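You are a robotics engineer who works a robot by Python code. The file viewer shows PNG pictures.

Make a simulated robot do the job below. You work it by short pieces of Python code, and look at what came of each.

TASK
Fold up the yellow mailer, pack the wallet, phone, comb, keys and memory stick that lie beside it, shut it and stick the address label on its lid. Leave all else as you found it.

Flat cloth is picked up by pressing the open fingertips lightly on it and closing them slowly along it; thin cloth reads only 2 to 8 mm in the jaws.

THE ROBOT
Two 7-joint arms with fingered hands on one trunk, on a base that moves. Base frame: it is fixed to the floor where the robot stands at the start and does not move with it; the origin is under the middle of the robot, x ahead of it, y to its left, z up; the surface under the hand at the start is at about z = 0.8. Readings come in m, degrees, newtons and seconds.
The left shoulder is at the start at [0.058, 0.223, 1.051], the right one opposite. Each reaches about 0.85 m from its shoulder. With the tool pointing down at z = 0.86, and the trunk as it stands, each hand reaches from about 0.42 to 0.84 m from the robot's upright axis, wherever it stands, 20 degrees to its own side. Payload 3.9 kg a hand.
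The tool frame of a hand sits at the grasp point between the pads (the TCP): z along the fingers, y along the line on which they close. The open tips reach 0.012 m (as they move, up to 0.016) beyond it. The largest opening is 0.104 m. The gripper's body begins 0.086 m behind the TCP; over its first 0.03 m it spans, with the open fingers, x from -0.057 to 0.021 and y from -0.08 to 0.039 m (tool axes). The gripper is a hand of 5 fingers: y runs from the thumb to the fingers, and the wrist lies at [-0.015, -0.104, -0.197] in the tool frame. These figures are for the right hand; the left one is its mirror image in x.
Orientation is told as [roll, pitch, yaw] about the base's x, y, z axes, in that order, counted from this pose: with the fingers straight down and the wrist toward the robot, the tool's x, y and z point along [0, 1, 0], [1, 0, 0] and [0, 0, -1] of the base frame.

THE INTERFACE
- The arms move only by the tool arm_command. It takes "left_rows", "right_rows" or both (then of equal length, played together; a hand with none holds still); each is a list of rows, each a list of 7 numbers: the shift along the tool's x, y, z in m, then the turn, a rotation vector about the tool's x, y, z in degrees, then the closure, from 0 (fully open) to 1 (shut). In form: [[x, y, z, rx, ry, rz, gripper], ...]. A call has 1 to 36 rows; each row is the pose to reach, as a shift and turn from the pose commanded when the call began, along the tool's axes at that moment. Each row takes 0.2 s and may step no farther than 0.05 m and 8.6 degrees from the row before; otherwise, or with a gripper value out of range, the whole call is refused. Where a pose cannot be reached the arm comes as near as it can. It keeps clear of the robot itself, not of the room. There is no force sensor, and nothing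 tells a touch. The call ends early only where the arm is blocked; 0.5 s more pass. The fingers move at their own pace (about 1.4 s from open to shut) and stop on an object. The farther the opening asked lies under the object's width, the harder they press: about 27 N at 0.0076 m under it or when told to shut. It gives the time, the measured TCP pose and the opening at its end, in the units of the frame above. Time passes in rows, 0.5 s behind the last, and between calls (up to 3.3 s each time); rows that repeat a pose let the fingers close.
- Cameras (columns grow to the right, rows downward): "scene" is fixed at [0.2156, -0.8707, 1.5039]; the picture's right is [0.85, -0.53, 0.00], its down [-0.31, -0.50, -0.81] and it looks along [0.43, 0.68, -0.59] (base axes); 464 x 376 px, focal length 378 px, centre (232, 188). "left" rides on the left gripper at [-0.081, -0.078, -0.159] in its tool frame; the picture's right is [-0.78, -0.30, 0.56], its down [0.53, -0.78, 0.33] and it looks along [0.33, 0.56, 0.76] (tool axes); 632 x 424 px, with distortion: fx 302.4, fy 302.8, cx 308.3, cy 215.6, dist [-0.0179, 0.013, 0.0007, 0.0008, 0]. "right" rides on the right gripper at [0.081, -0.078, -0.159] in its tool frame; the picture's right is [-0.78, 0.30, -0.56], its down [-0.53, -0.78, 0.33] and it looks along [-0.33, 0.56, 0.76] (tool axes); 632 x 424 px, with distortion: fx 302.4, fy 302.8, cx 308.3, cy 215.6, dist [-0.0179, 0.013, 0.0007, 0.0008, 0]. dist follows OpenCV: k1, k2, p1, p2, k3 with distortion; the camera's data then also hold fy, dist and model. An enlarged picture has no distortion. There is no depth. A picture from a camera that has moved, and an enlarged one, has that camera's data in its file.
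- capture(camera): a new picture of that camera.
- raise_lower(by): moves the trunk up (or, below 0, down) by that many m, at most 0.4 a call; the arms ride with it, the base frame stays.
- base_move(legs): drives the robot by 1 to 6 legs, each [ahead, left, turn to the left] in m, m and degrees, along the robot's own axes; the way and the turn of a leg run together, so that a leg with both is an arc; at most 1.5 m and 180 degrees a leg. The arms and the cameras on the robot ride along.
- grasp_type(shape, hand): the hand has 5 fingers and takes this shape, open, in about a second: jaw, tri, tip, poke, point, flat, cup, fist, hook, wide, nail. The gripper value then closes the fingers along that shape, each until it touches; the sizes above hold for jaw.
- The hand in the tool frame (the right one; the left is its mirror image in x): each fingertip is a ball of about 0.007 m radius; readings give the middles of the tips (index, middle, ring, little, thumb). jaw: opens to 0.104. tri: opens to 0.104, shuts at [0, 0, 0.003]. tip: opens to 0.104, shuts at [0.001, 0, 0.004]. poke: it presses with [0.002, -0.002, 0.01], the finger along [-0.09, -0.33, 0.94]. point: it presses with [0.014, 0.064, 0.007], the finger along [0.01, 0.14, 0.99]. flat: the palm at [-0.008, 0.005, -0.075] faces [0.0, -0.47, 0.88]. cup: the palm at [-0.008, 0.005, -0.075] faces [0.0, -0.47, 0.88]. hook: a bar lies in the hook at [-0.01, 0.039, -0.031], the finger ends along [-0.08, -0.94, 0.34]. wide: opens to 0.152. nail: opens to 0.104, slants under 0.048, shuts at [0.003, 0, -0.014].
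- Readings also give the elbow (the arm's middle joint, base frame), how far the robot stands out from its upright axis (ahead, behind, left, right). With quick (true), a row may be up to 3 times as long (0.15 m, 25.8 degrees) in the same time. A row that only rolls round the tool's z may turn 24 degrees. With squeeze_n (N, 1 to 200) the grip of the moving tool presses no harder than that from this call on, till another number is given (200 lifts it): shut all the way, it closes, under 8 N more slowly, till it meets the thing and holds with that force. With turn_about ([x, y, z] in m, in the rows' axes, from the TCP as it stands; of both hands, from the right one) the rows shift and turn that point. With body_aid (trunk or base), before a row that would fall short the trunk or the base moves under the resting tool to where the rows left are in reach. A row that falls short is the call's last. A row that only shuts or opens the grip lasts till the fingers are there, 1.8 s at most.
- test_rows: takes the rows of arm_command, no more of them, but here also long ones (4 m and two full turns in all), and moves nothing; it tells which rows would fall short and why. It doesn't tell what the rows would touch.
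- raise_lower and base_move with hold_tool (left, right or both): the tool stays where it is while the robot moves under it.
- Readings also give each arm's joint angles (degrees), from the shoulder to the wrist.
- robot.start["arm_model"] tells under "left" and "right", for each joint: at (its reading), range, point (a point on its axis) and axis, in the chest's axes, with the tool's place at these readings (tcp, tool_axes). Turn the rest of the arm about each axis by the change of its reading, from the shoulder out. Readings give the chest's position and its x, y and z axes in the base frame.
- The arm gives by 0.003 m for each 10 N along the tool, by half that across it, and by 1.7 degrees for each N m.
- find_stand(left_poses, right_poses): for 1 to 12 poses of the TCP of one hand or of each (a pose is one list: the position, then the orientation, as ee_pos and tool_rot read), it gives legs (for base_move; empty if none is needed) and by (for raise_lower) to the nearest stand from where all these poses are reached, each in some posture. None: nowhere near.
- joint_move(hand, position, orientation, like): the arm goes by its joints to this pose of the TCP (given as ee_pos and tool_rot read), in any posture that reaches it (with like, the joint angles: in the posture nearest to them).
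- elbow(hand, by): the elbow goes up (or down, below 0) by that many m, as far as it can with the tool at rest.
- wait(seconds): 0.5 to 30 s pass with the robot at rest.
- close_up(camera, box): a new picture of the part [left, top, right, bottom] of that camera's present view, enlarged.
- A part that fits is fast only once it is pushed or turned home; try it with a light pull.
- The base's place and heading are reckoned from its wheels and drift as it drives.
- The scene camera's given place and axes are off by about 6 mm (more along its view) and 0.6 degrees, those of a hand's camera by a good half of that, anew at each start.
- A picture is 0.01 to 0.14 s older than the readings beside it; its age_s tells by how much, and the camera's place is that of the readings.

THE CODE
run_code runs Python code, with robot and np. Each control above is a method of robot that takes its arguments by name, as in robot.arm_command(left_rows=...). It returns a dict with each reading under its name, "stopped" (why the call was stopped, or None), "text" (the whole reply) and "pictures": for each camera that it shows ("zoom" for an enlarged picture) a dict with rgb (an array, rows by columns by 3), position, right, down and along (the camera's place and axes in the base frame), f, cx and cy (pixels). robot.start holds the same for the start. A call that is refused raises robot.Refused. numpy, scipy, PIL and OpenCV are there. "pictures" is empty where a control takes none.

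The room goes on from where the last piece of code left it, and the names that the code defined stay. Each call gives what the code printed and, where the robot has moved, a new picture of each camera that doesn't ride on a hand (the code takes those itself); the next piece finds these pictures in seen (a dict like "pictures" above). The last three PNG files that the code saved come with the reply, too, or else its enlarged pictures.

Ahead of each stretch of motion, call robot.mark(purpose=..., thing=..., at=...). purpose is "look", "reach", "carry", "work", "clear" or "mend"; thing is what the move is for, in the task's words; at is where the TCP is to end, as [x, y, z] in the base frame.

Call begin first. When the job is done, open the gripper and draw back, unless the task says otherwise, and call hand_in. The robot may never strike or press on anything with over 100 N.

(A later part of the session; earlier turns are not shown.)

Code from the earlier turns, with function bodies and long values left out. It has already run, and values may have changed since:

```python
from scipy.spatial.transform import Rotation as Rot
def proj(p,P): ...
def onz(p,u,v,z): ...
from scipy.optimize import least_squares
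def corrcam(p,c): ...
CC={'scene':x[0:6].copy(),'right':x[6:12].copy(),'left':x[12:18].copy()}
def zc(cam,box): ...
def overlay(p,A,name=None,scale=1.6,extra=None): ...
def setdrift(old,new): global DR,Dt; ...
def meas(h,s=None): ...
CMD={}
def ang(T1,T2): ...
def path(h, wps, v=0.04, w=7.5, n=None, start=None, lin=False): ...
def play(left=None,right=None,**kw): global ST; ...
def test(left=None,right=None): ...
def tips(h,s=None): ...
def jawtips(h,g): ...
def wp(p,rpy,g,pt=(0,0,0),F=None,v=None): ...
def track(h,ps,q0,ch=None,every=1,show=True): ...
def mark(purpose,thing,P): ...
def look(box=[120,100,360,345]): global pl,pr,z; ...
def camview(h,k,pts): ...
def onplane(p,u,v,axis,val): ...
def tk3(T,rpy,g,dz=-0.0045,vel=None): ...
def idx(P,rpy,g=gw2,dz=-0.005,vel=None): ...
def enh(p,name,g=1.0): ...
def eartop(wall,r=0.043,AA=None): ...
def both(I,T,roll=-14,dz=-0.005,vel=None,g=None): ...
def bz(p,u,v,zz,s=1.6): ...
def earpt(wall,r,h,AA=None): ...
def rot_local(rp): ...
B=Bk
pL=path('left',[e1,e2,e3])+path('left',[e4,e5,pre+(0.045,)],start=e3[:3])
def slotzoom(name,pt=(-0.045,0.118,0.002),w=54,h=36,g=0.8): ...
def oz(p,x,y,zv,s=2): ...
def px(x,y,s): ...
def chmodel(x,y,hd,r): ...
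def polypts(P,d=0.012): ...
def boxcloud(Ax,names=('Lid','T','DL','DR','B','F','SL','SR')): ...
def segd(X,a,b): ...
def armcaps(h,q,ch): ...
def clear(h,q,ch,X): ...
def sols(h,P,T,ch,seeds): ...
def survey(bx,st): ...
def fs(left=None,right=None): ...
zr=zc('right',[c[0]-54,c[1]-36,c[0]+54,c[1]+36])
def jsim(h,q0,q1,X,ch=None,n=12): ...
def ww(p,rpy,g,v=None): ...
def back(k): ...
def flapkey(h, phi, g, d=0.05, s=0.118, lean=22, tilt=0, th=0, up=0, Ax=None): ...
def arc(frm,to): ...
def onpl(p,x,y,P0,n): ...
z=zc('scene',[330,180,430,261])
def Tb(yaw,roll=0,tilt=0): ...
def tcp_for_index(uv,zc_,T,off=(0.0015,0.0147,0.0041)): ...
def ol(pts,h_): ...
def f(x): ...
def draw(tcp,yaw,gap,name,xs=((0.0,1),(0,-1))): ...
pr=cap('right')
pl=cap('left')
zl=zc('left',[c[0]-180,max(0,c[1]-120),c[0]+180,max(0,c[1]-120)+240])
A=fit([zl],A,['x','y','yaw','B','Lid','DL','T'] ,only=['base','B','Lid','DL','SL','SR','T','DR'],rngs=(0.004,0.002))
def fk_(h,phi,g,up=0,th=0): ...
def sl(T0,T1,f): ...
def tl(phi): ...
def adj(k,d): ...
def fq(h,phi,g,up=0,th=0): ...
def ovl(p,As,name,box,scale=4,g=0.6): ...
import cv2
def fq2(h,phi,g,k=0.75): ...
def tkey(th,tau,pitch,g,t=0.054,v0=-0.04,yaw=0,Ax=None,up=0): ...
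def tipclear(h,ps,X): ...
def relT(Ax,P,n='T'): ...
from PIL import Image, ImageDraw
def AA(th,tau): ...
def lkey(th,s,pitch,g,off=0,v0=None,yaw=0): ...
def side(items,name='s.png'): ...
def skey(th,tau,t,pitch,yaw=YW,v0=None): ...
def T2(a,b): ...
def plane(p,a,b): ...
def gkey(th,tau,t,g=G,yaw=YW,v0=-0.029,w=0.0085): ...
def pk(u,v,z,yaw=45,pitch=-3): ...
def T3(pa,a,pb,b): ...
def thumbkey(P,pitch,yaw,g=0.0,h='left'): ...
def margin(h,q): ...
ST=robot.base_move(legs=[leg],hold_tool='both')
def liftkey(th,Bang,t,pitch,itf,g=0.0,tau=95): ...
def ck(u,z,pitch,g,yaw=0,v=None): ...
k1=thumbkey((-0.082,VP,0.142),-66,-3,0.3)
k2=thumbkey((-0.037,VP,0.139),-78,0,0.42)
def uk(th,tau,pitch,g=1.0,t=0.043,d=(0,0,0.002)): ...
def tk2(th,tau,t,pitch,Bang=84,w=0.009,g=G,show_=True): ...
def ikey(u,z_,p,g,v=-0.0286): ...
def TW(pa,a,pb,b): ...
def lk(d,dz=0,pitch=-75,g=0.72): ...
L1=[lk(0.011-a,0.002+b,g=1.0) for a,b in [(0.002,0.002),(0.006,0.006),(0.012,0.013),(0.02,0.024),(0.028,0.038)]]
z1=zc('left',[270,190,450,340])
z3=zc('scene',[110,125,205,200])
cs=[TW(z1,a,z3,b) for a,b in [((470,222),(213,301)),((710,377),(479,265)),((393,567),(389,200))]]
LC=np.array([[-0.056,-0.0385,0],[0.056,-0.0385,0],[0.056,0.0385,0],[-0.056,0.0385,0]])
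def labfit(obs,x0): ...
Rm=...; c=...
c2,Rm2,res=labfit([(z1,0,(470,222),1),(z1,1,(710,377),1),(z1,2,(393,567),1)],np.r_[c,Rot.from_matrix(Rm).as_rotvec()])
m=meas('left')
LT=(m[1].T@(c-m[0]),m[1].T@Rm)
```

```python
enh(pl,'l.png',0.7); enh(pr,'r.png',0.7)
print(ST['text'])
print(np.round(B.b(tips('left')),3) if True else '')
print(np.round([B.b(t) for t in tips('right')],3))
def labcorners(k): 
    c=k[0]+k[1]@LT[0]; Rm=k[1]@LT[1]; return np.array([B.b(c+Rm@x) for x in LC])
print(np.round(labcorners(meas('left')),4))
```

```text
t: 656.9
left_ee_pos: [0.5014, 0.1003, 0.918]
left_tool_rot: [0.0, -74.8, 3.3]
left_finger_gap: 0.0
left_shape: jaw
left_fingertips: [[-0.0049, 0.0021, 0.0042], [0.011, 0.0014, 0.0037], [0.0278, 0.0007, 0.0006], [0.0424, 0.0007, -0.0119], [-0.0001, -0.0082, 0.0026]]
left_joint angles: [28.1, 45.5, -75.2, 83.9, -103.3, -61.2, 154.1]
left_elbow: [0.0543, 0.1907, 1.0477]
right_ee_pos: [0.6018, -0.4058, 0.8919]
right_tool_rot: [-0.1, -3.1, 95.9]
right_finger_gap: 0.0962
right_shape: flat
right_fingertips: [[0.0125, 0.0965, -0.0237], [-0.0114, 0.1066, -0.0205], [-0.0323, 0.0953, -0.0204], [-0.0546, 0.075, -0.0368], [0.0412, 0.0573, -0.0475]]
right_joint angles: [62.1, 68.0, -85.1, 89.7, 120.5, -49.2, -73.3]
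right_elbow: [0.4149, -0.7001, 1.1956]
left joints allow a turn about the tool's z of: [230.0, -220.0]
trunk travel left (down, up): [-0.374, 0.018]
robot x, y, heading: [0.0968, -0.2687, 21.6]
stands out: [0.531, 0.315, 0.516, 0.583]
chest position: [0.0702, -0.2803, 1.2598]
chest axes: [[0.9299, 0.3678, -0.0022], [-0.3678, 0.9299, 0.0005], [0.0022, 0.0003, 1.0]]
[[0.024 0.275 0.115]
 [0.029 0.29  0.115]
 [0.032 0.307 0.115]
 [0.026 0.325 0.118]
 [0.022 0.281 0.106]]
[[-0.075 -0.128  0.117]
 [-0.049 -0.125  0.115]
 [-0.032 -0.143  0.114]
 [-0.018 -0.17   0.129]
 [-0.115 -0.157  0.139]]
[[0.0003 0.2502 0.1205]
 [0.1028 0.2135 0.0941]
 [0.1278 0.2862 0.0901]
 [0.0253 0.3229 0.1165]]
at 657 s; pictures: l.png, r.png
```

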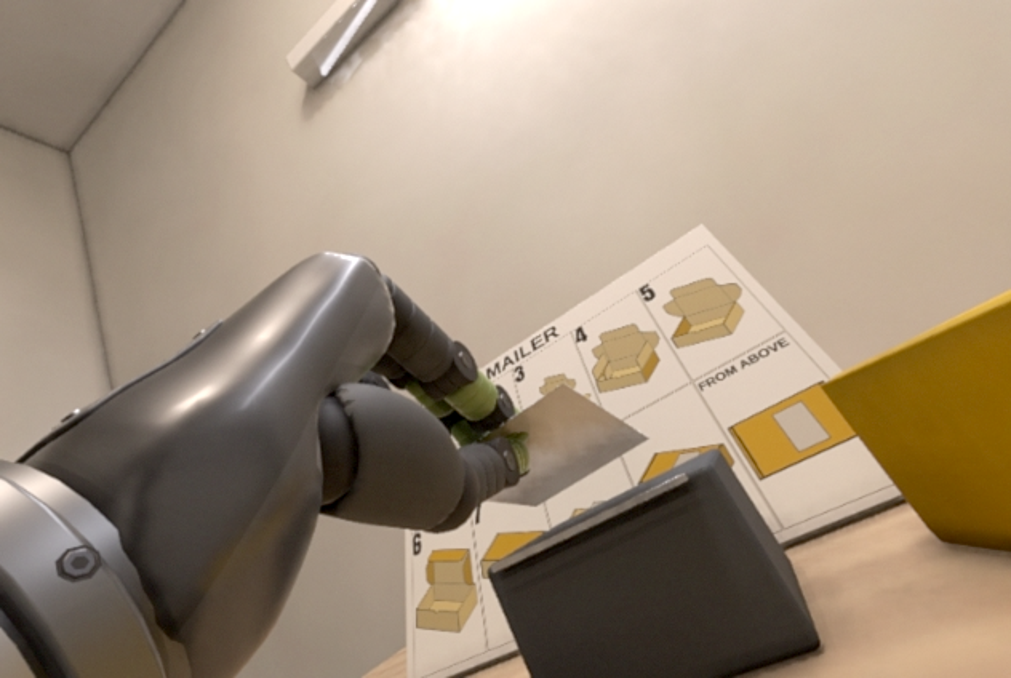

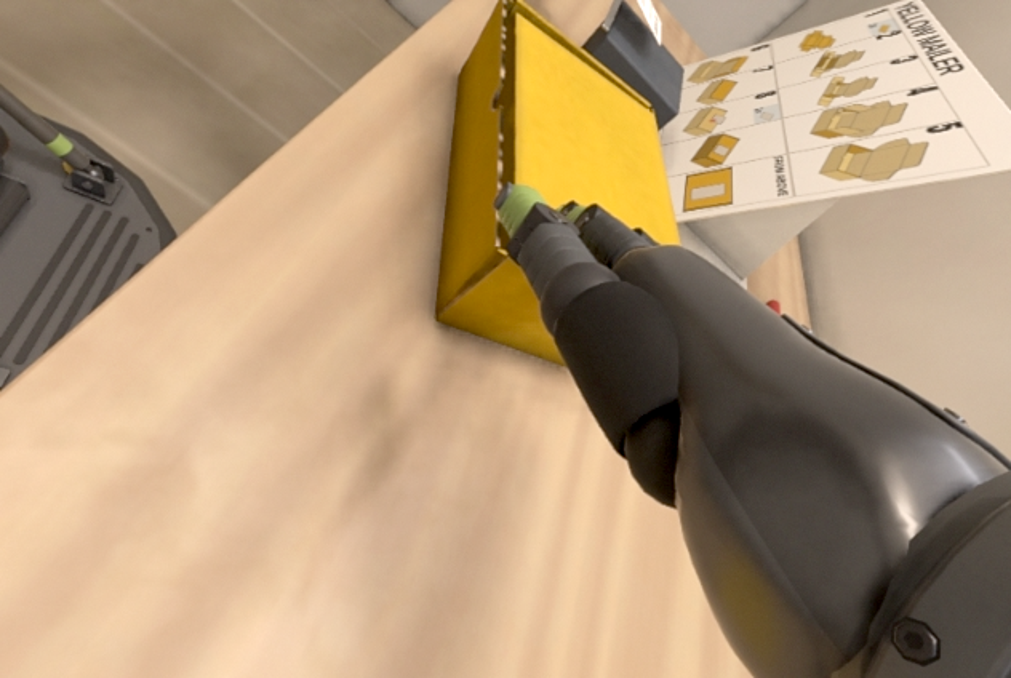

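```python
def lab(ufar,v,zfar,slope=22,yaw=0,g=1.0):
    Rl=Rot.from_euler('ZY',[yaw,slope],degrees=True).as_matrix()   # label axes in box frame
    c=np.array([ufar,v,zfar])-Rl@np.array([0.056,0,0])
    T=B.R@Rl@LT[1].T
    return (B.w(c)-T@LT[0],T,g)
kH=lab(0.063,0.003,0.092)
print(np.round(B.b(kH[0]),4),np.round(labcorners(kH),4))
# card corner
print('card corner',np.round(B.b(onz(z,(205,128),0.801)),3),np.round(B.b(onz(z,(270,107),0.801)),3))
k1=lab(0.098,0.225,0.112,16,-17)
k2=lab(0.070,0.09,0.110,20,-6)
pL=path('left',[k1,k2,kH],v=0.035)
for p in pL: print(np.round(B.b(p[0]),3),np.round(labcorners(p)[:,2].min(),3))
test(left=pL)
track('left',pL,ST['left_joint angles'],every=2)
for yaw in (80,90):
    kR=pk(0.060,-0.065,0.112,yaw)
    pR=path('right',[kR],n=len(pL))
    test(left=pL,right=pR)
    track('right',pR+[pk(0.060,-0.005,0.08,yaw),pk(0.0,0.005,0.07,yaw),pk(-0.025,0.005,0.07,yaw)],ST['right_joint angles'],every=3)
```

```text
[-0.0313  0.0011  0.1283] [[-0.0408 -0.0355  0.134 ]
 [ 0.063  -0.0355  0.092 ]
 [ 0.063   0.0415  0.092 ]
 [-0.0408  0.0415  0.134 ]]
Traceback (most recent call last):
  File "code412", line 9, in <module>
    print('card corner',np.round(B.b(onz(z,(205,128),0.801)),3),np.round(B.b(onz(z,(270,107),0.801)),3))
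                                     ~~~^^^^^^^^^^^^^^^^^^^
TypeError: onz() missing 1 required positional argument: 'z'
at 657 s; pictures: none, as the robot has not moved
```

```python
print('card corner',np.round(B.b(onz(z,205,128,0.801)),3),np.round(B.b(onz(z,270,107,0.801)),3))
k1=lab(0.098,0.225,0.112,16,-17)
k2=lab(0.070,0.09,0.110,20,-6)
pL=path('left',[k1,k2,kH],v=0.035)
for p in pL: print(np.round(B.b(p[0]),3),np.round(labcorners(p)[:,2].min(),3))
test(left=pL)
track('left',pL,ST['left_joint angles'],every=2)
for yaw in (80,90):
    kR=pk(0.060,-0.065,0.112,yaw)
    pR=path('right',[kR],n=len(pL))
    test(left=pL,right=pR)
    track('right',pR+[pk(0.060,-0.005,0.08,yaw),pk(0.0,0.005,0.07,yaw),pk(-0.025,0.005,0.07,yaw)],ST['right_joint angles'],every=3)
```

```text
card corner [ 0.19   0.082 -0.003] [ 0.337  0.007 -0.003]
[0.008 0.259 0.136] 0.11
[-0.003  0.232  0.14 ] 0.112
[-0.011  0.201  0.141] 0.113
[-0.017  0.167  0.142] 0.112
[-0.021  0.132  0.143] 0.111
[-0.025  0.099  0.143] 0.11
[-0.029  0.066  0.141] 0.107
[-0.03   0.034  0.135] 0.1
[-0.031  0.001  0.128] 0.092
9 rows: every row is in reach
left fingertips at the last pose, as now bent (base frame): [[0.572, -0.179, 0.932], [0.565, -0.165, 0.933], [0.556, -0.15, 0.934], [0.54, -0.14, 0.939], [0.565, -0.176, 0.923]]
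0 [ 27.  47. -74.  93. -97. -58. 141.] err 0.000 0.0 margin 31 elbow [-0.36  0.55  0.25] wrist [-0.19  0.35  0.09]
2 [ 24.  40. -72.  99. -89. -59. 122.] err 0.000 0.0 margin 45 elbow [-0.36  0.52  0.22] wrist [-0.22  0.27  0.11]
4 [ 22.  27. -72.  98. -84. -62. 107.] err 0.000 0.0 margin 46 elbow [-0.35  0.46  0.18] wrist [-0.24  0.19  0.12]
6 [ 22.  14. -72.  92. -83. -67.  98.] err 0.000 0.0 margin 37 elbow [-0.35  0.39  0.16] wrist [-0.25  0.11  0.12]
8 [ 22.   0. -73.  79. -84. -71.  97.] err 0.000 0.0 margin 23 elbow [-0.35  0.31  0.16] wrist [-0.25  0.03  0.11]
9 rows: every row is in reach
left fingertips at the last pose, as now bent (base frame): [[0.572, -0.179, 0.932], [0.565, -0.165, 0.933], [0.556, -0.15, 0.934], [0.54, -0.14, 0.939], [0.565, -0.176, 0.923]]
right fingertips at the last pose, as now bent (base frame): [[0.656, -0.214, 0.919], [0.676, -0.199, 0.916], [0.699, -0.204, 0.915], [0.726, -0.219, 0.931], [0.637, -0.26, 0.94]]
0 [ 63.  65. -85.  85. 121. -51. -74.] err 0.000 0.0 margin 43 elbow [-0.37 -0.41  0.39] wrist [-0.1  -0.33  0.28]
3 [ 65.  56. -84.  76. 121. -56. -76.] err 0.000 0.0 margin 43 elbow [-0.33 -0.38  0.37] wrist [-0.05 -0.31  0.28]
6 [ 67.  47. -84.  64. 122. -60. -80.] err 0.000 0.0 margin 42 elbow [-0.29 -0.35  0.37] wrist [-0.   -0.29  0.28]
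9 [ 66.  35. -85.  56. 120. -57. -80.] err 0.000 0.0 margin 44 elbow [-0.25 -0.3   0.34] wrist [ 0.03 -0.22  0.25]
11 [ 63.  48. -89.  82. 114. -46. -68.] err 0.000 0.0 margin 50 elbow [-0.3  -0.35  0.35] wrist [-0.06 -0.21  0.24]
9 rows: every row is in reach
left fingertips at the last pose, as now bent (base frame): [[0.572, -0.179, 0.932], [0.565, -0.165, 0.933], [0.556, -0.15, 0.934], [0.54, -0.14, 0.939], [0.565, -0.176, 0.923]]
right fingertips at the last pose, as now bent (base frame): [[0.659, -0.217, 0.919], [0.676, -0.198, 0.916], [0.699, -0.2, 0.915], [0.729, -0.21, 0.931], [0.649, -0.266, 0.94]]
0 [ 63.  64. -85.  84. 121. -52. -76.] err 0.000 0.0 margin 43 elbow [-0.37 -0.41  0.38] wrist [-0.09 -0.33  0.28]
3 [ 66.  53. -84.  71. 122. -60. -82.] err 0.000 0.0 margin 42 elbow [-0.32 -0.37  0.37] wrist [-0.03 -0.32  0.28]
6 [ 68.  41. -83.  52. 123. -69. -90.] err 0.000 0.0 margin 41 elbow [-0.26 -0.32  0.36] wrist [ 0.03 -0.3   0.28]
9 [ 68.  25. -84.  36. 123. -71. -95.] err 0.000 0.0 margin 34 elbow [-0.22 -0.25  0.34] wrist [ 0.06 -0.22  0.25]
11 [ 64.  42. -87.  71. 119. -57. -82.] err 0.000 0.0 margin 45 elbow [-0.28 -0.33  0.34] wrist [-0.02 -0.21  0.24]
at 657 s; pictures: scene
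```

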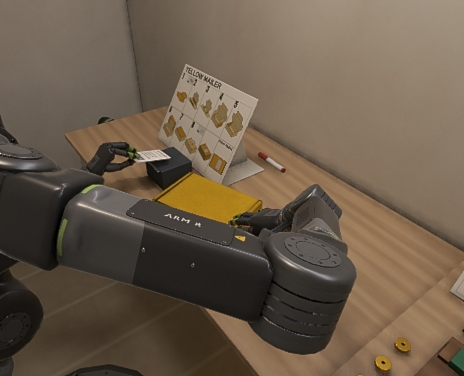

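```python
mark('carry','address label',kH[0])
kR=pk(0.060,-0.065,0.112,80)
pR=path('right',[kR],n=len(pL))
play(left=pL,right=pR)
look()
C=labcorners(meas('left')); print(np.round(C,4))
Ac=dict(A,B=88,Lid=93,T=86)
def drawlab(p,C,name,g=0.8):
    im=overlay(p,Ac)
    uv=(proj(p,np.array([B.w(c) for c in C]))+0.5)*1.6-0.5
    for q in uv: cv2.circle(im,tuple(int(round(x)) for x in q),3,(255,0,0),1)
    Image.fromarray(im).save(name)
drawlab(pl,C,'l.png'); drawlab(pr,C,'r.png'); drawlab(z,C,'z.png')
```

```text
["left joints allow a turn about the tool's z of: [240.0, -20.0]", "right joints allow a turn about the tool's z of: [40.0, -40.0]"]
t 659.4
left box [-0.0311  0.0035  0.1284] rpy [  7.4 -66.2  -8.7] err mm [0.2 2.4 0.1] deg 0.4 gap 0.0 q [ 22.   1. -73.  80. -84. -72.  96.]
right box [ 0.03   -0.1622  0.0882] rpy [-0.1 -2.8 80. ] err mm [-1.6  3.9  1.8] deg 0.2 gap 0.0962 q [ 68.  41. -83.  57. 121. -63. -82.]
[[-0.0405 -0.0332  0.1339]
 [ 0.0634 -0.0325  0.092 ]
 [ 0.0631  0.0445  0.0923]
 [-0.0408  0.0438  0.1343]]
at 659 s; pictures: scene, l.png, r.png, z.png
```

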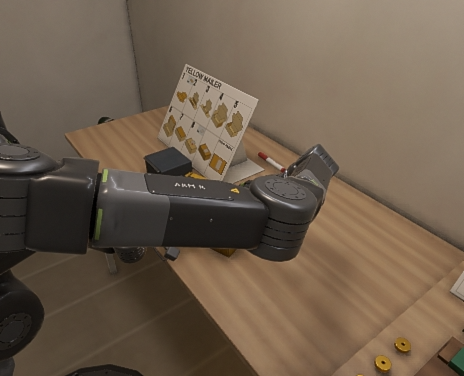

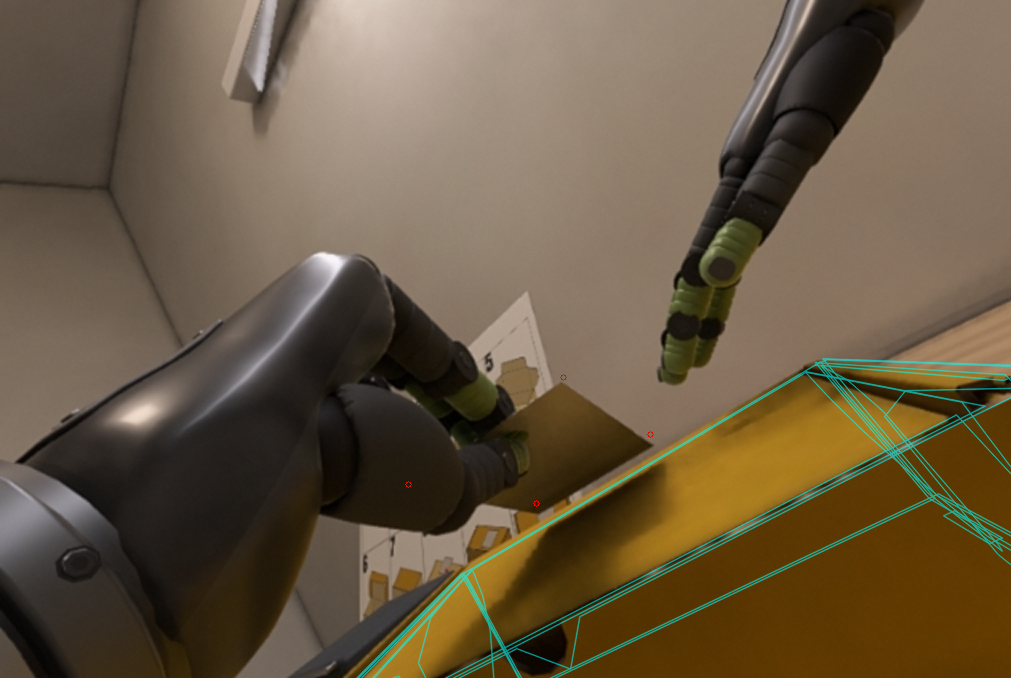

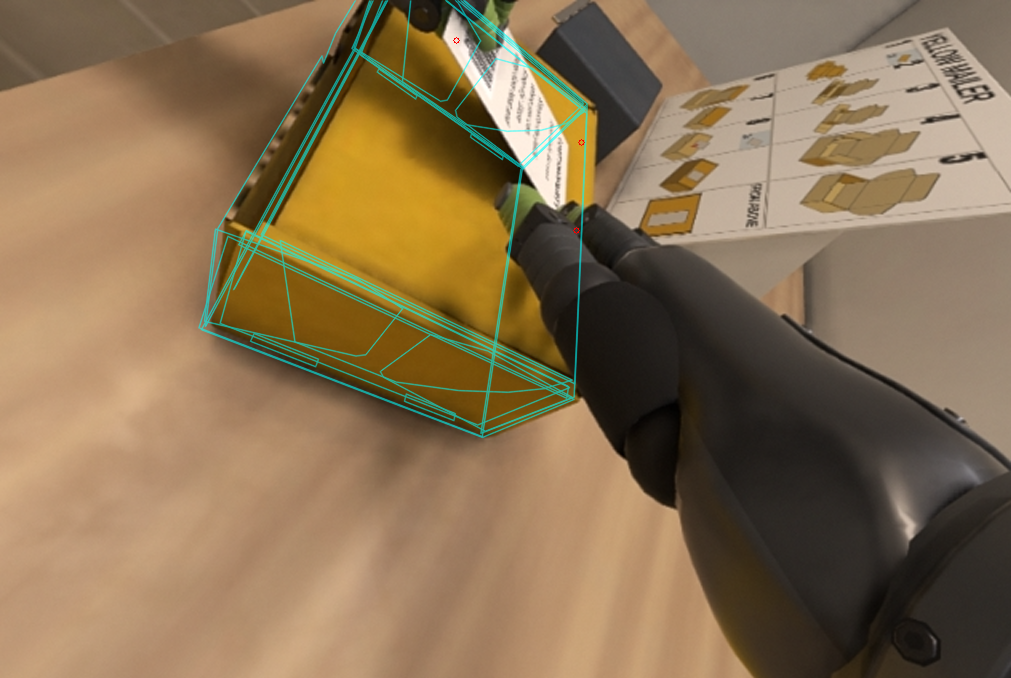

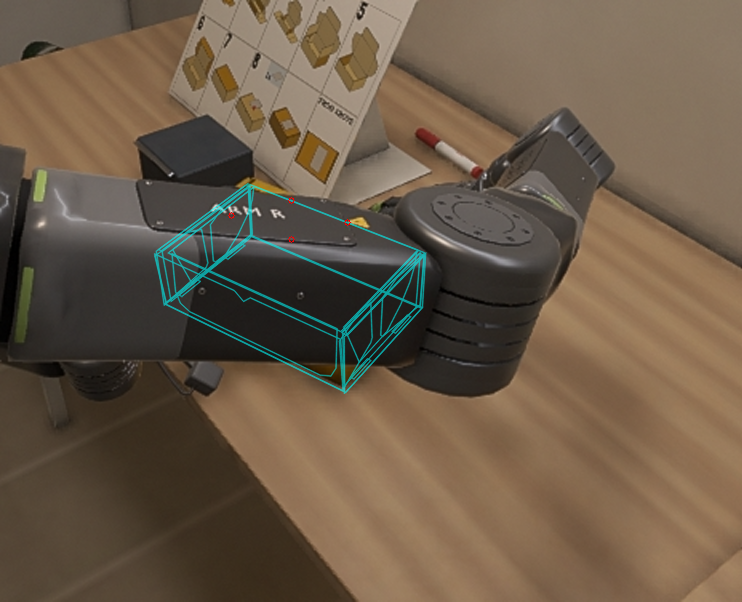

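```python
zr=zc('right',[220,0,420,160]); enh(zr,'zr.png',0.9)
zl=zc('left',[260,210,460,350]); enh(zl,'zl.png',0.6)
print(zr['rgb'].shape, zl['rgb'].shape)
```

```text
Traceback (most recent call last):
  File "code415", line 1, in <module>
    zr=zc('right',[220,0,420,160]); enh(zr,'zr.png',0.9)
  File "code15", line 4, in zc
    def zc(cam,box): return C(zoom(cam,[int(v) for v in box]),cam)
                            ~^^^^^^^^^^^^^^^^^^^^^^^^^^^^^^^^^^^^^
TypeError: 'numpy.ndarray' object is not callable
at 659 s; pictures: 1563_zoom.png
```

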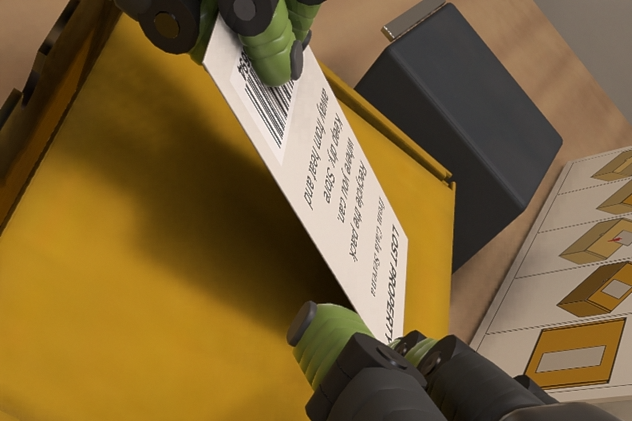

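```python
def C(p,cam):
    q=corrcam(p,CC[cam]); q.pop('_y',None)
    if cam=='scene':
        q['position']=DR@q['position']+Dt
        for k in('right','down','along'): q[k]=DR@q[k]
    return q
zr=zc('right',[220,0,420,160]); enh(zr,'zr.png',0.9)
zl=zc('left',[260,210,460,350]); enh(zl,'zl.png',0.6)
print(zr['rgb'].shape, zl['rgb'].shape)
```

```text
(421, 632, 3) (421, 632, 3)
at 659 s; pictures: zr.png, zl.png
```

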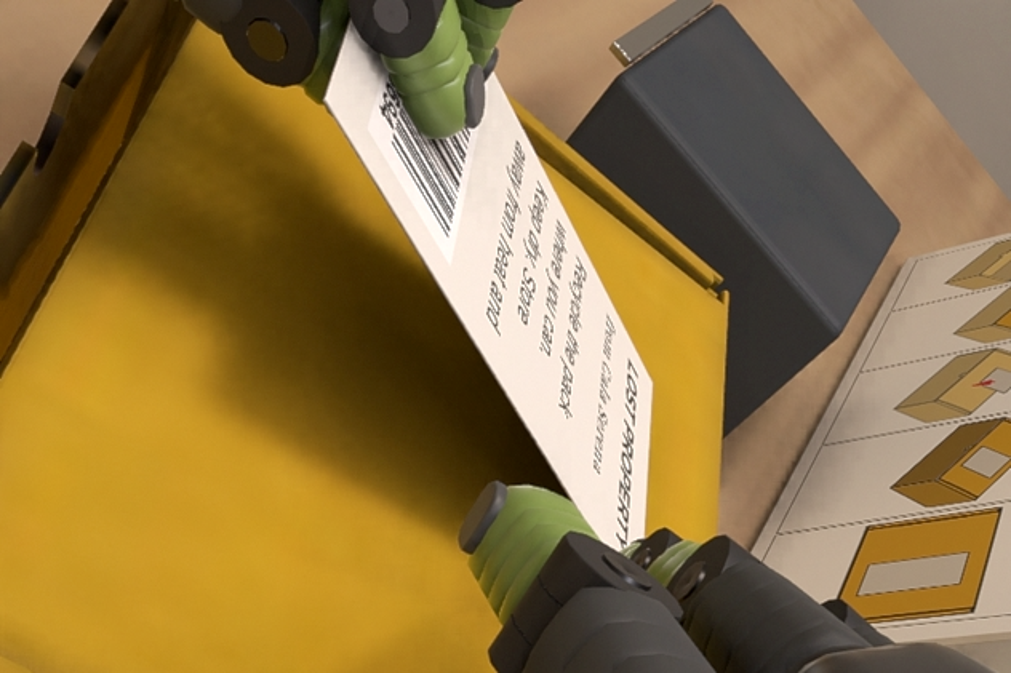

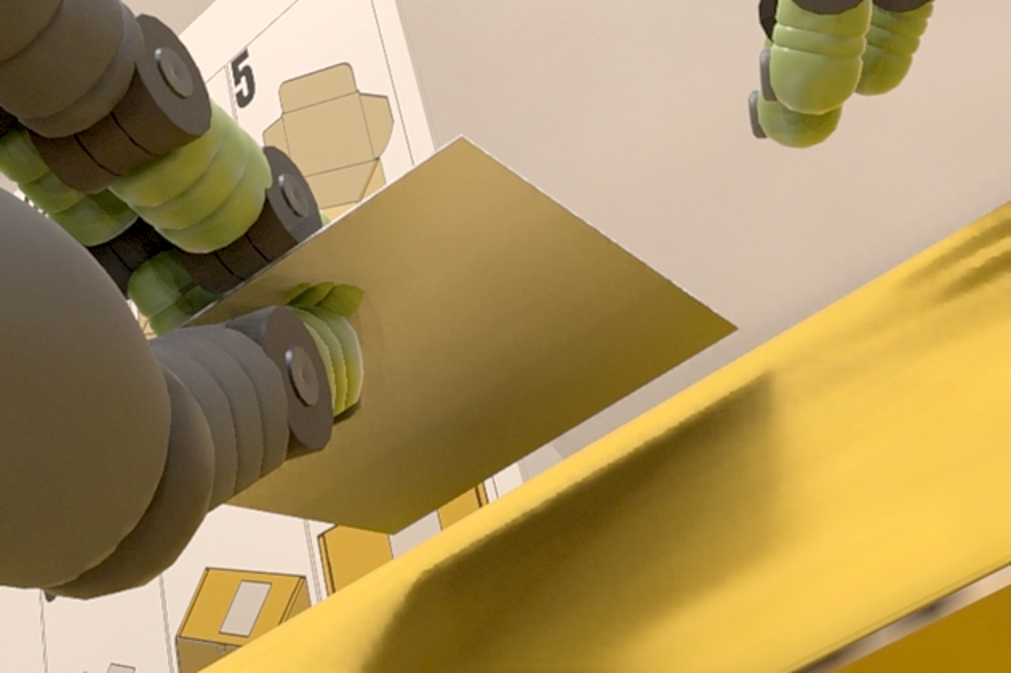

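```python
m=meas('left')
x0=np.r_[m[0]+m[1]@LT[0],Rot.from_matrix(m[1]@LT[1]).as_rotvec()]
c,Rm,res=labfit([(zl,0,(462,137),1),(zl,1,(738,328),1),(zl,2,(394,535),1),(zr,0,(325,103),1),(zr,2,(652,380),1)],x0)
print(res); print(np.round([B.b(c+Rm@x) for x in LC],4))
print('0',np.round(T3(zl,(462,137),zr,(325,103))[0],4) if isinstance(T3(zl,(462,137),zr,(325,103)),tuple) else T3(zl,(462,137),zr,(325,103)))
print('2',T3(zl,(394,535),zr,(652,380)))
print('ypr',Rot.from_matrix(B.R.T@Rm).as_euler('ZYX',degrees=True))
# lid corners seen by right cam
for n,q in [('hinge-left',(727,292)),('hinge mid',(719,530)),('front edge a',(195,25)),('front edge b',(0,378))]:
    print(n,np.round(B.b(onz(zr,*px(*q,1.6),0.8036+(0.078 if 'hinge' in n else 0.075))),4))
for n,q in [('hinge-right',(580,398)),('hinge-left',(596,108)),('front-right lid',(272,232))]:
    print(n,np.round(B.b(onz(pr,*px(*q,1.6),0.8036+(0.078 if 'hinge' in n else 0.075))),4))
```

```text
[ 3.7  3.3  4.2 -2.7 -1.7  1.7  4.  -4.3 -0.  -3.1]
[[-0.0444 -0.0328  0.1319]
 [ 0.058  -0.0323  0.0866]
 [ 0.0576  0.0447  0.0865]
 [-0.0448  0.0442  0.1319]]
0 [-0.0447 -0.0331  0.1319]
2 (array([0.0579, 0.0442, 0.0865]), [0.0002, 0.0002])
ypr [ 0.2992 23.8654 -0.0575]
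hinge-left [0.0901 0.1241 0.078 ]
hinge mid [0.0895 0.0223 0.078 ]
front edge a [-0.0654  0.0646  0.075 ]
front edge b [-0.0679 -0.0597  0.075 ]
hinge-right [ 0.0839 -0.1223  0.078 ]
hinge-left [0.0894 0.1269 0.078 ]
front-right lid [-0.0685 -0.1124  0.075 ]
at 659 s; pictures: none, as the robot has not moved
```

```python
LT=(m[1].T@(c-m[0]),m[1].T@Rm)
kD=lab(0.065,0.003,0.0772,23.9,0)
print(np.round(B.b(kD[0]),4),np.round(B.b(CMD['left'][0]),4),ang(kD[1],CMD['left'][1]))
kD=(kD[0],CMD['left'][1],1.0)
pL=path('left',[kD],n=3)
kP1=pk(0.063,-0.012,0.110,86); kP2=pk(0.064,0.001,0.089,88)
pR=path('right',[kP1],n=3)+path('right',[kP2],n=3,start=kP1)
for p in pR: print(np.round([B.b(p[0]+p[1]@np.array(t)) for t in ST['right_fingertips']],3)[[0,1,2,4]].tolist())
test(left=pL,right=pR)
```

```text
[-0.0239  0.0007  0.1191] [-0.0313  0.0011  0.1283] 0.3574213320085566
[[0.037, -0.053, 0.114], [0.062, -0.046, 0.112], [0.081, -0.061, 0.111], [0.003, -0.089, 0.136]]
[[0.038, -0.036, 0.114], [0.063, -0.029, 0.111], [0.083, -0.042, 0.11], [0.006, -0.074, 0.135]]
[[0.04, -0.02, 0.113], [0.064, -0.011, 0.11], [0.084, -0.024, 0.11], [0.008, -0.058, 0.135]]
[[0.04, -0.016, 0.106], [0.064, -0.007, 0.103], [0.085, -0.019, 0.103], [0.009, -0.054, 0.128]]
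[[0.04, -0.012, 0.099], [0.065, -0.002, 0.096], [0.085, -0.015, 0.096], [0.01, -0.051, 0.121]]
[[0.041, -0.008, 0.092], [0.065, 0.002, 0.089], [0.086, -0.01, 0.089], [0.011, -0.047, 0.114]]
6 rows: every row is in reach
left fingertips at the last pose, as now bent (base frame): [[0.579, -0.176, 0.922], [0.572, -0.162, 0.924], [0.563, -0.147, 0.925], [0.547, -0.138, 0.93], [0.572, -0.173, 0.914]]
right fingertips at the last pose, as now bent (base frame): [[0.635, -0.154, 0.896], [0.653, -0.136, 0.893], [0.676, -0.139, 0.892], [0.705, -0.15, 0.908], [0.623, -0.203, 0.917]]
at 659 s; pictures: scene
```

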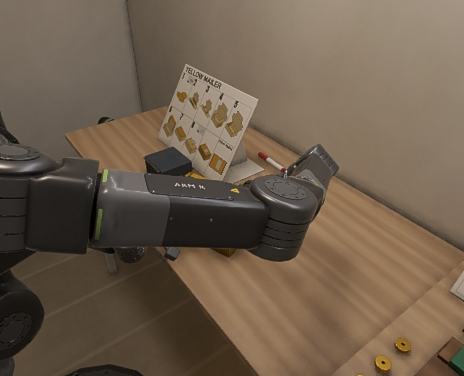

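```python
mark('carry','address label',kD[0])
play(left=pL,right=pR)
look()
LCo=labcorners(meas('left')); print(np.round(LCo,4))
print(np.round([B.b(t) for t in tips('right')],3))
drawlab(pl,LCo,'l.png'); drawlab(pr,LCo,'r.png')
zl=zc('left',[260,210,460,350]); enh(zl,'zl.png',0.6)
```

```text
["left joints allow a turn about the tool's z of: [240.0, -20.0]", "right joints allow a turn about the tool's z of: [40.0, -20.0]"]
t 661.7
left box [-0.0236  0.0018  0.1183] rpy [  7.4 -66.2  -8.8] err mm [ 0.3  1.1 -0.8] deg 0.3 gap 0.0 q [ 23.   0. -73.  76. -85. -71.  99.]
right box [ 0.0491 -0.1003  0.0647] rpy [-0.1 -3.1 87.8] err mm [-0.8  2.7  1.3] deg 0.2 gap 0.0962 q [ 68.  28. -84.  44. 122. -67. -89.]
[[-0.037  -0.0345  0.1218]
 [ 0.0654 -0.0341  0.0765]
 [ 0.0651  0.0429  0.0764]
 [-0.0373  0.0425  0.1218]]
[[ 0.041 -0.006  0.095]
 [ 0.065  0.004  0.091]
 [ 0.085 -0.008  0.09 ]
 [ 0.106 -0.03   0.106]
 [ 0.01  -0.044  0.115]]
at 662 s; pictures: scene, l.png, r.png, zl.png
```

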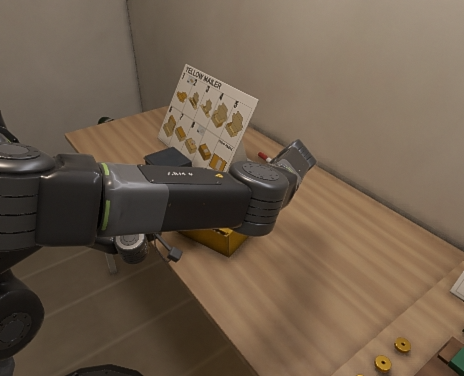

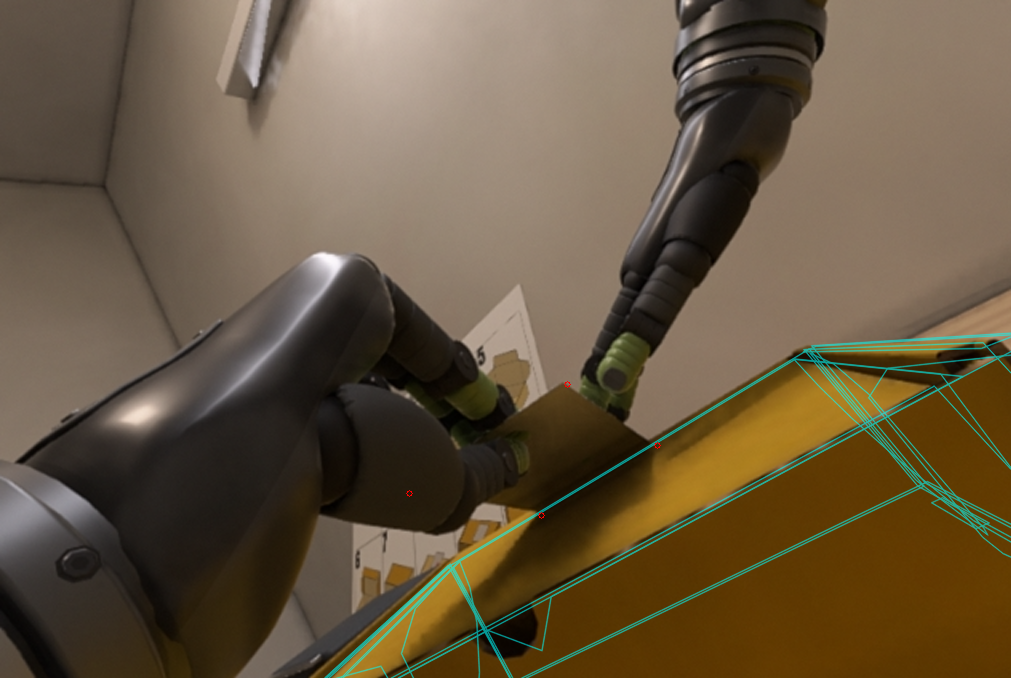

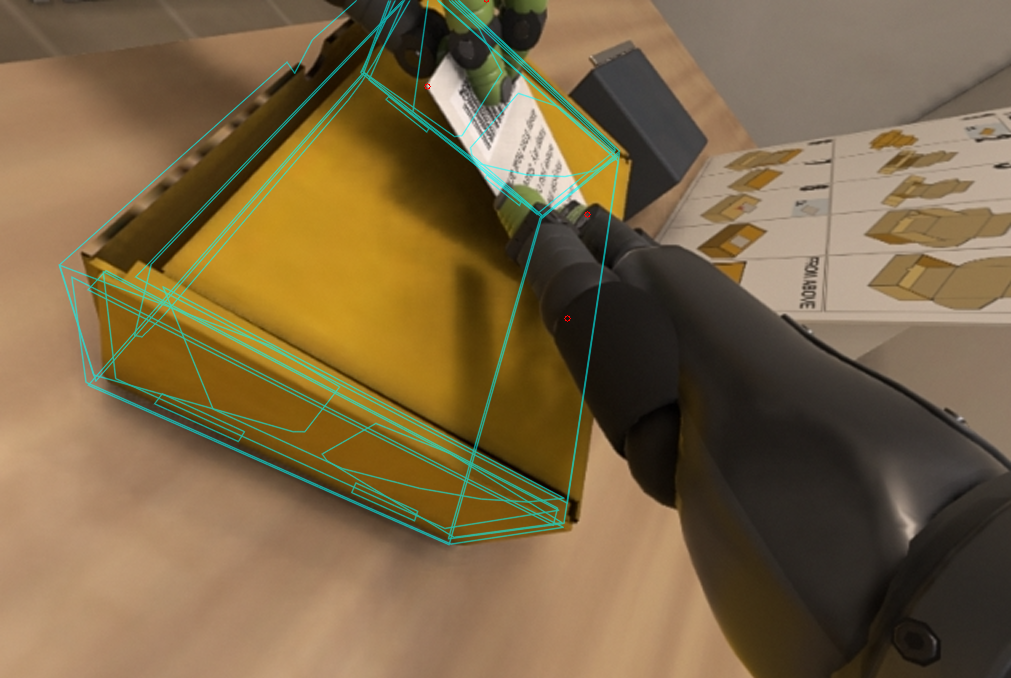

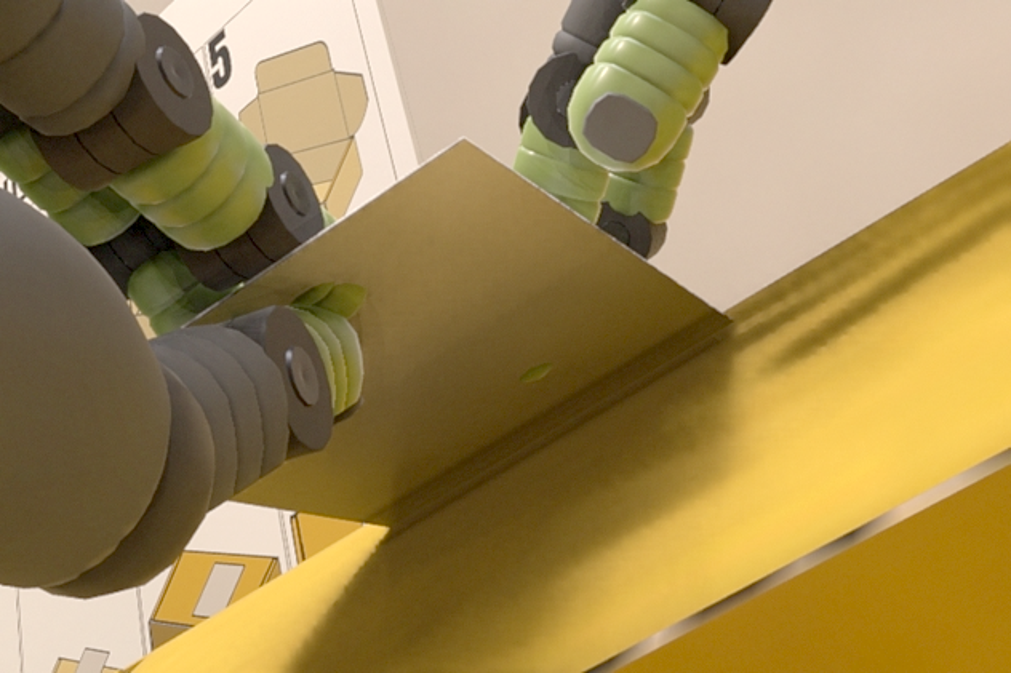

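```python
k0=CMD['left']
def lsh(du,dv,dz,g,T=None): return (k0[0]+B.R@np.array([du,dv,dz]),k0[1] if T is None else T,g)
kOut=lsh(-0.050,0.004,0.0,0.78)
mark('clear','address label',kOut[0])
play(left=[lsh(0,0,0,0.78)],right=[pk(0.064,0.001,0.085,88)],squeeze_n=200)
print(np.round([B.b(t) for t in tips('left')],3))
if ST['left_finger_gap']>0.008:
    pL=path('left',[kOut],n=4)
    pR=path('right',[pk(0.064,0.001,0.075,88)],n=4)
    play(left=pL,right=pR)
look()
print(np.round([B.b(t) for t in tips('right')],3))
enh(pl,'l.png',0.7); enh(pr,'r.png',0.8)
```

```text
["left joints allow a turn about the tool's z of: [240.0, -20.0]", "right joints allow a turn about the tool's z of: [40.0, -10.0]"]
t 662.4
left box [-0.0238  0.0017  0.1181] rpy [  7.4 -66.1  -8.9] err mm [ 0.1  1.  -1. ] deg 0.3 gap 0.0 q [ 23.   0. -73.  76. -85. -71.  99.]
right box [ 0.0502 -0.0996  0.0612] rpy [ 0.  -3.5 87.9] err mm [0.3 3.5 1.8] deg 0.5 gap 0.0 q [ 68.  28. -84.  43. 122. -67. -90.]
[[-0.019 -0.004  0.119]
 [-0.019  0.013  0.122]
 [-0.022  0.029  0.122]
 [-0.032  0.044  0.128]
 [-0.026  0.003  0.105]]
[[ 0.041 -0.003  0.092]
 [ 0.065  0.005  0.088]
 [ 0.086 -0.007  0.087]
 [ 0.107 -0.029  0.103]
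 [ 0.011 -0.044  0.112]]
at 663 s; pictures: scene, l.png, r.png
```

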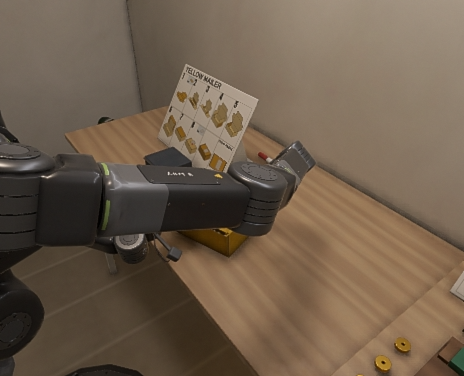

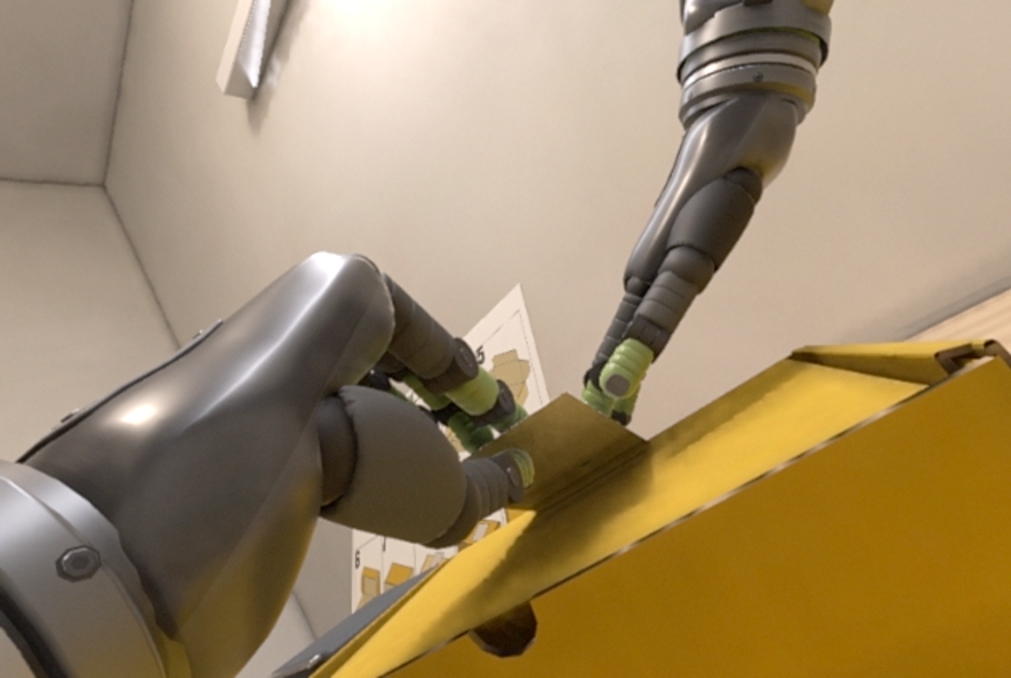

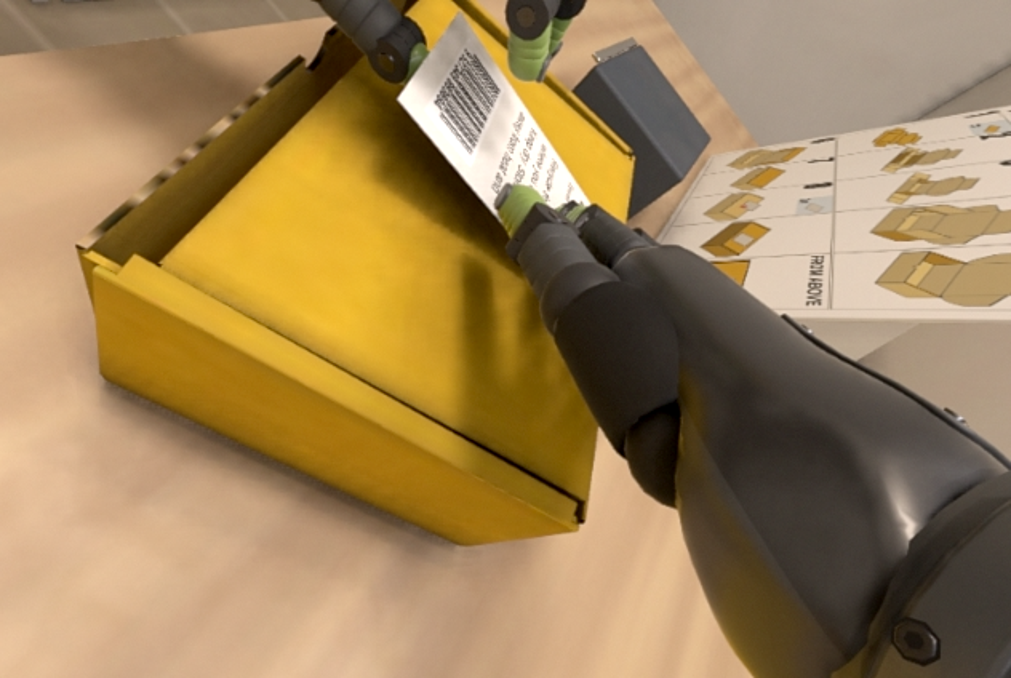

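```python
pL=path('left',[kOut],n=4)
pR=path('right',[pk(0.064,0.001,0.075,88)],n=4)
play(left=pL,right=pR)
look()
print(np.round([B.b(t) for t in tips('right')],3))
enh(pl,'l.png',0.7); enh(pr,'r.png',0.8)
```

```text
["left joints allow a turn about the tool's z of: [240.0, -20.0]", "right joints allow a turn about the tool's z of: [40.0, -10.0]"]
t 665.2
left box [-0.0748  0.0053  0.1188] rpy [  7.4 -66.2  -8.9] err mm [-0.9  0.6 -0.3] deg 0.3 gap 0.0236 q [ 18.   2. -76.  84. -88. -75.  95.]
right box [ 0.05   -0.1002  0.0536] rpy [-0.4 -3.9 87.9] err mm [0.  2.9 4.2] deg 1.0 gap 0.0961 q [ 67.  27. -83.  41. 122. -67. -92.]
[[ 0.041 -0.006  0.085]
 [ 0.064  0.005  0.083]
 [ 0.086 -0.006  0.085]
 [ 0.107 -0.03   0.096]
 [ 0.01  -0.045  0.105]]
at 665 s; pictures: scene, l.png, r.png
```

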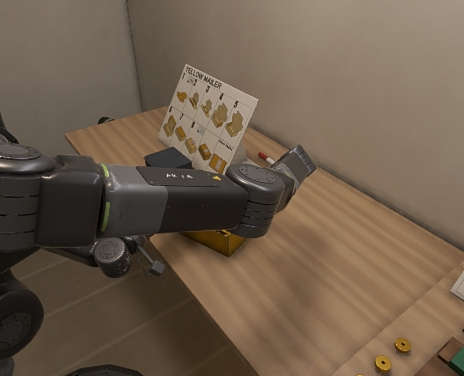

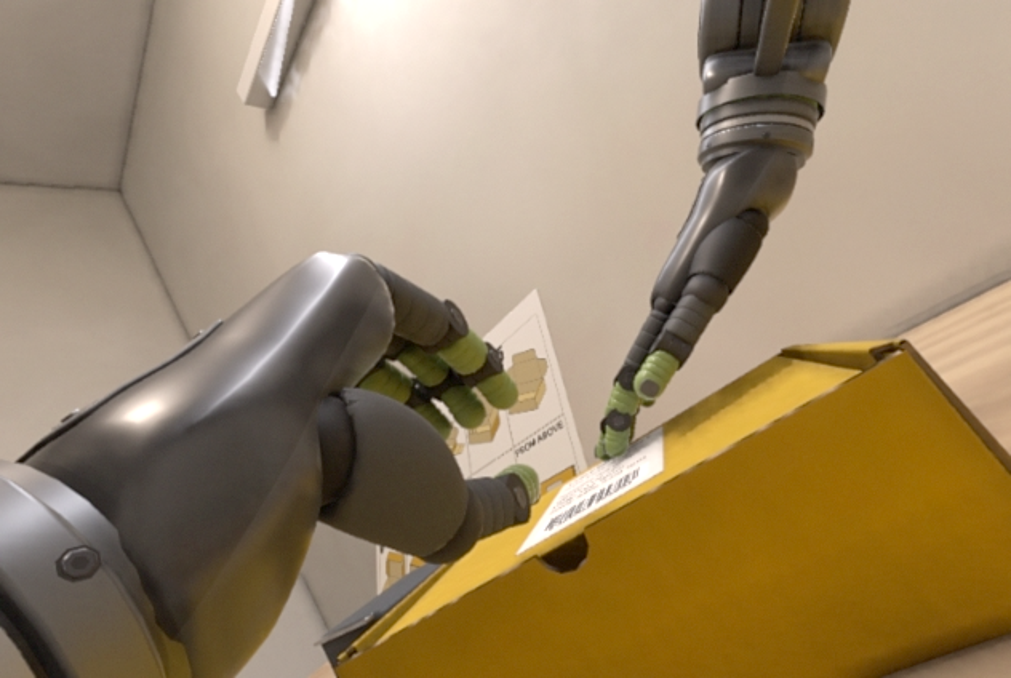

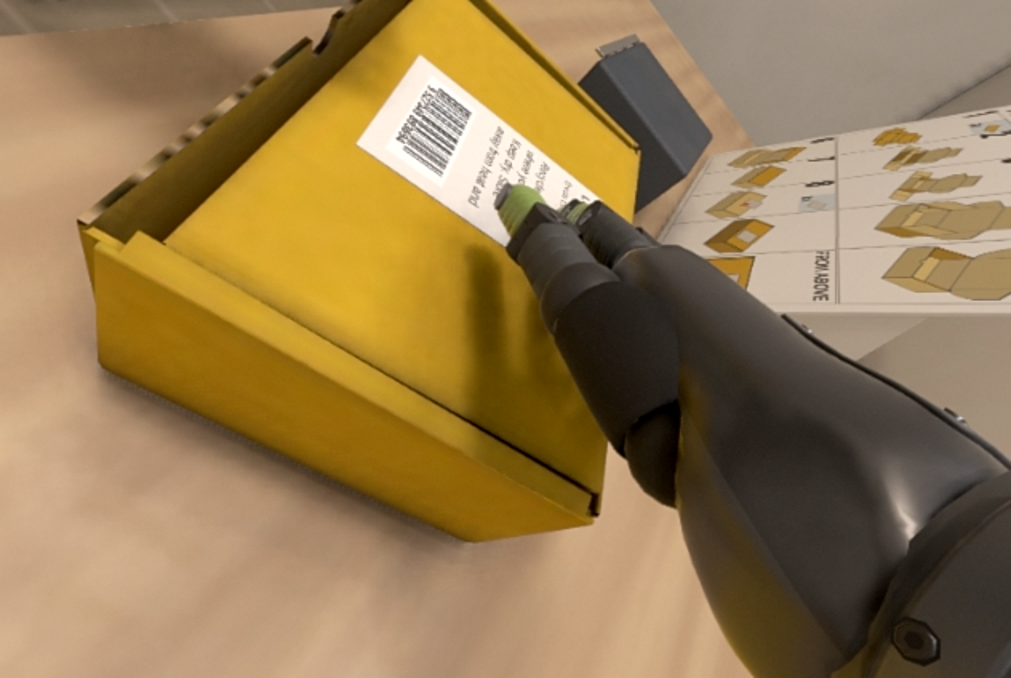

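```python
kE=wp((-0.115,0.17,0.175),(3,-62,-14),0.0)
kE1=lsh(-0.075,0.05,0.025,0.62)
pL=path('left',[kE1,kE],v=0.035)
pats=[(0.036,0.028),(-0.016,0.028),(-0.016,-0.006),(0.036,-0.006)]
pR=[]; cur=(0.064,0.001)
for u,v in pats:
    pR+=[pk(cur[0],cur[1],0.094,88),pk(u,v,0.096,88) if np.hypot(u-cur[0],v-cur[1])<0.048 else pk((u+cur[0])/2,(v+cur[1])/2,0.099,88)]
    if np.hypot(u-cur[0],v-cur[1])>=0.048: pR+=[pk(u,v,0.094,88)]
    pR+=[pk(u,v,0.079,88),pk(u,v,0.066,88),pk(u,v,0.065,88)]
    cur=(u,v)
print(len(pL),len(pR))
test(left=pL,right=pR)
track('left',pL,ST['left_joint angles'],every=2)
for p in pL: print(np.round(B.b(p[0]+p[1]@jawtips('left',p[2])[4]),3),round(p[2],2))
zc1=zc('right',[420,70,632,210]); enh(zc1,'card.png',1.0)
```

```text
6 22
22 rows: every row is in reach
left fingertips at the last pose, as now bent (base frame): [[0.434, -0.059, 0.992], [0.43, -0.043, 0.993], [0.423, -0.027, 0.996], [0.411, -0.015, 1.004], [0.414, -0.057, 0.959]]
right fingertips at the last pose, as now bent (base frame): [[0.612, -0.172, 0.873], [0.628, -0.153, 0.871], [0.654, -0.154, 0.873], [0.683, -0.167, 0.884], [0.601, -0.22, 0.893]]
0 [ 16.   7. -76.  92. -87. -75.  92.] err 0.000 0.0 margin 30 elbow [-0.39  0.35  0.14] wrist [-0.31  0.05  0.12]
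2 [ 14.  19. -75. 107. -84. -73.  89.] err 0.000 0.0 margin 37 elbow [-0.4   0.41  0.15] wrist [-0.33  0.12  0.14]
4 [ 13.  32. -74. 119. -79. -69.  91.] err 0.000 0.0 margin 25 elbow [-0.4   0.49  0.18] wrist [-0.33  0.19  0.17]
5 [ 13.  40. -73. 123. -77. -66.  94.] err 0.000 0.0 margin 21 elbow [-0.41  0.52  0.2 ] wrist [-0.33  0.23  0.18]
[-0.097  0.031  0.111] 0.69
[-0.11   0.058  0.118] 0.59
[-0.122  0.085  0.121] 0.44
[-0.131  0.115  0.123] 0.3
[-0.137  0.145  0.123] 0.15
[-0.141  0.176  0.121] 0.0
at 665 s; pictures: scene, card.png
```

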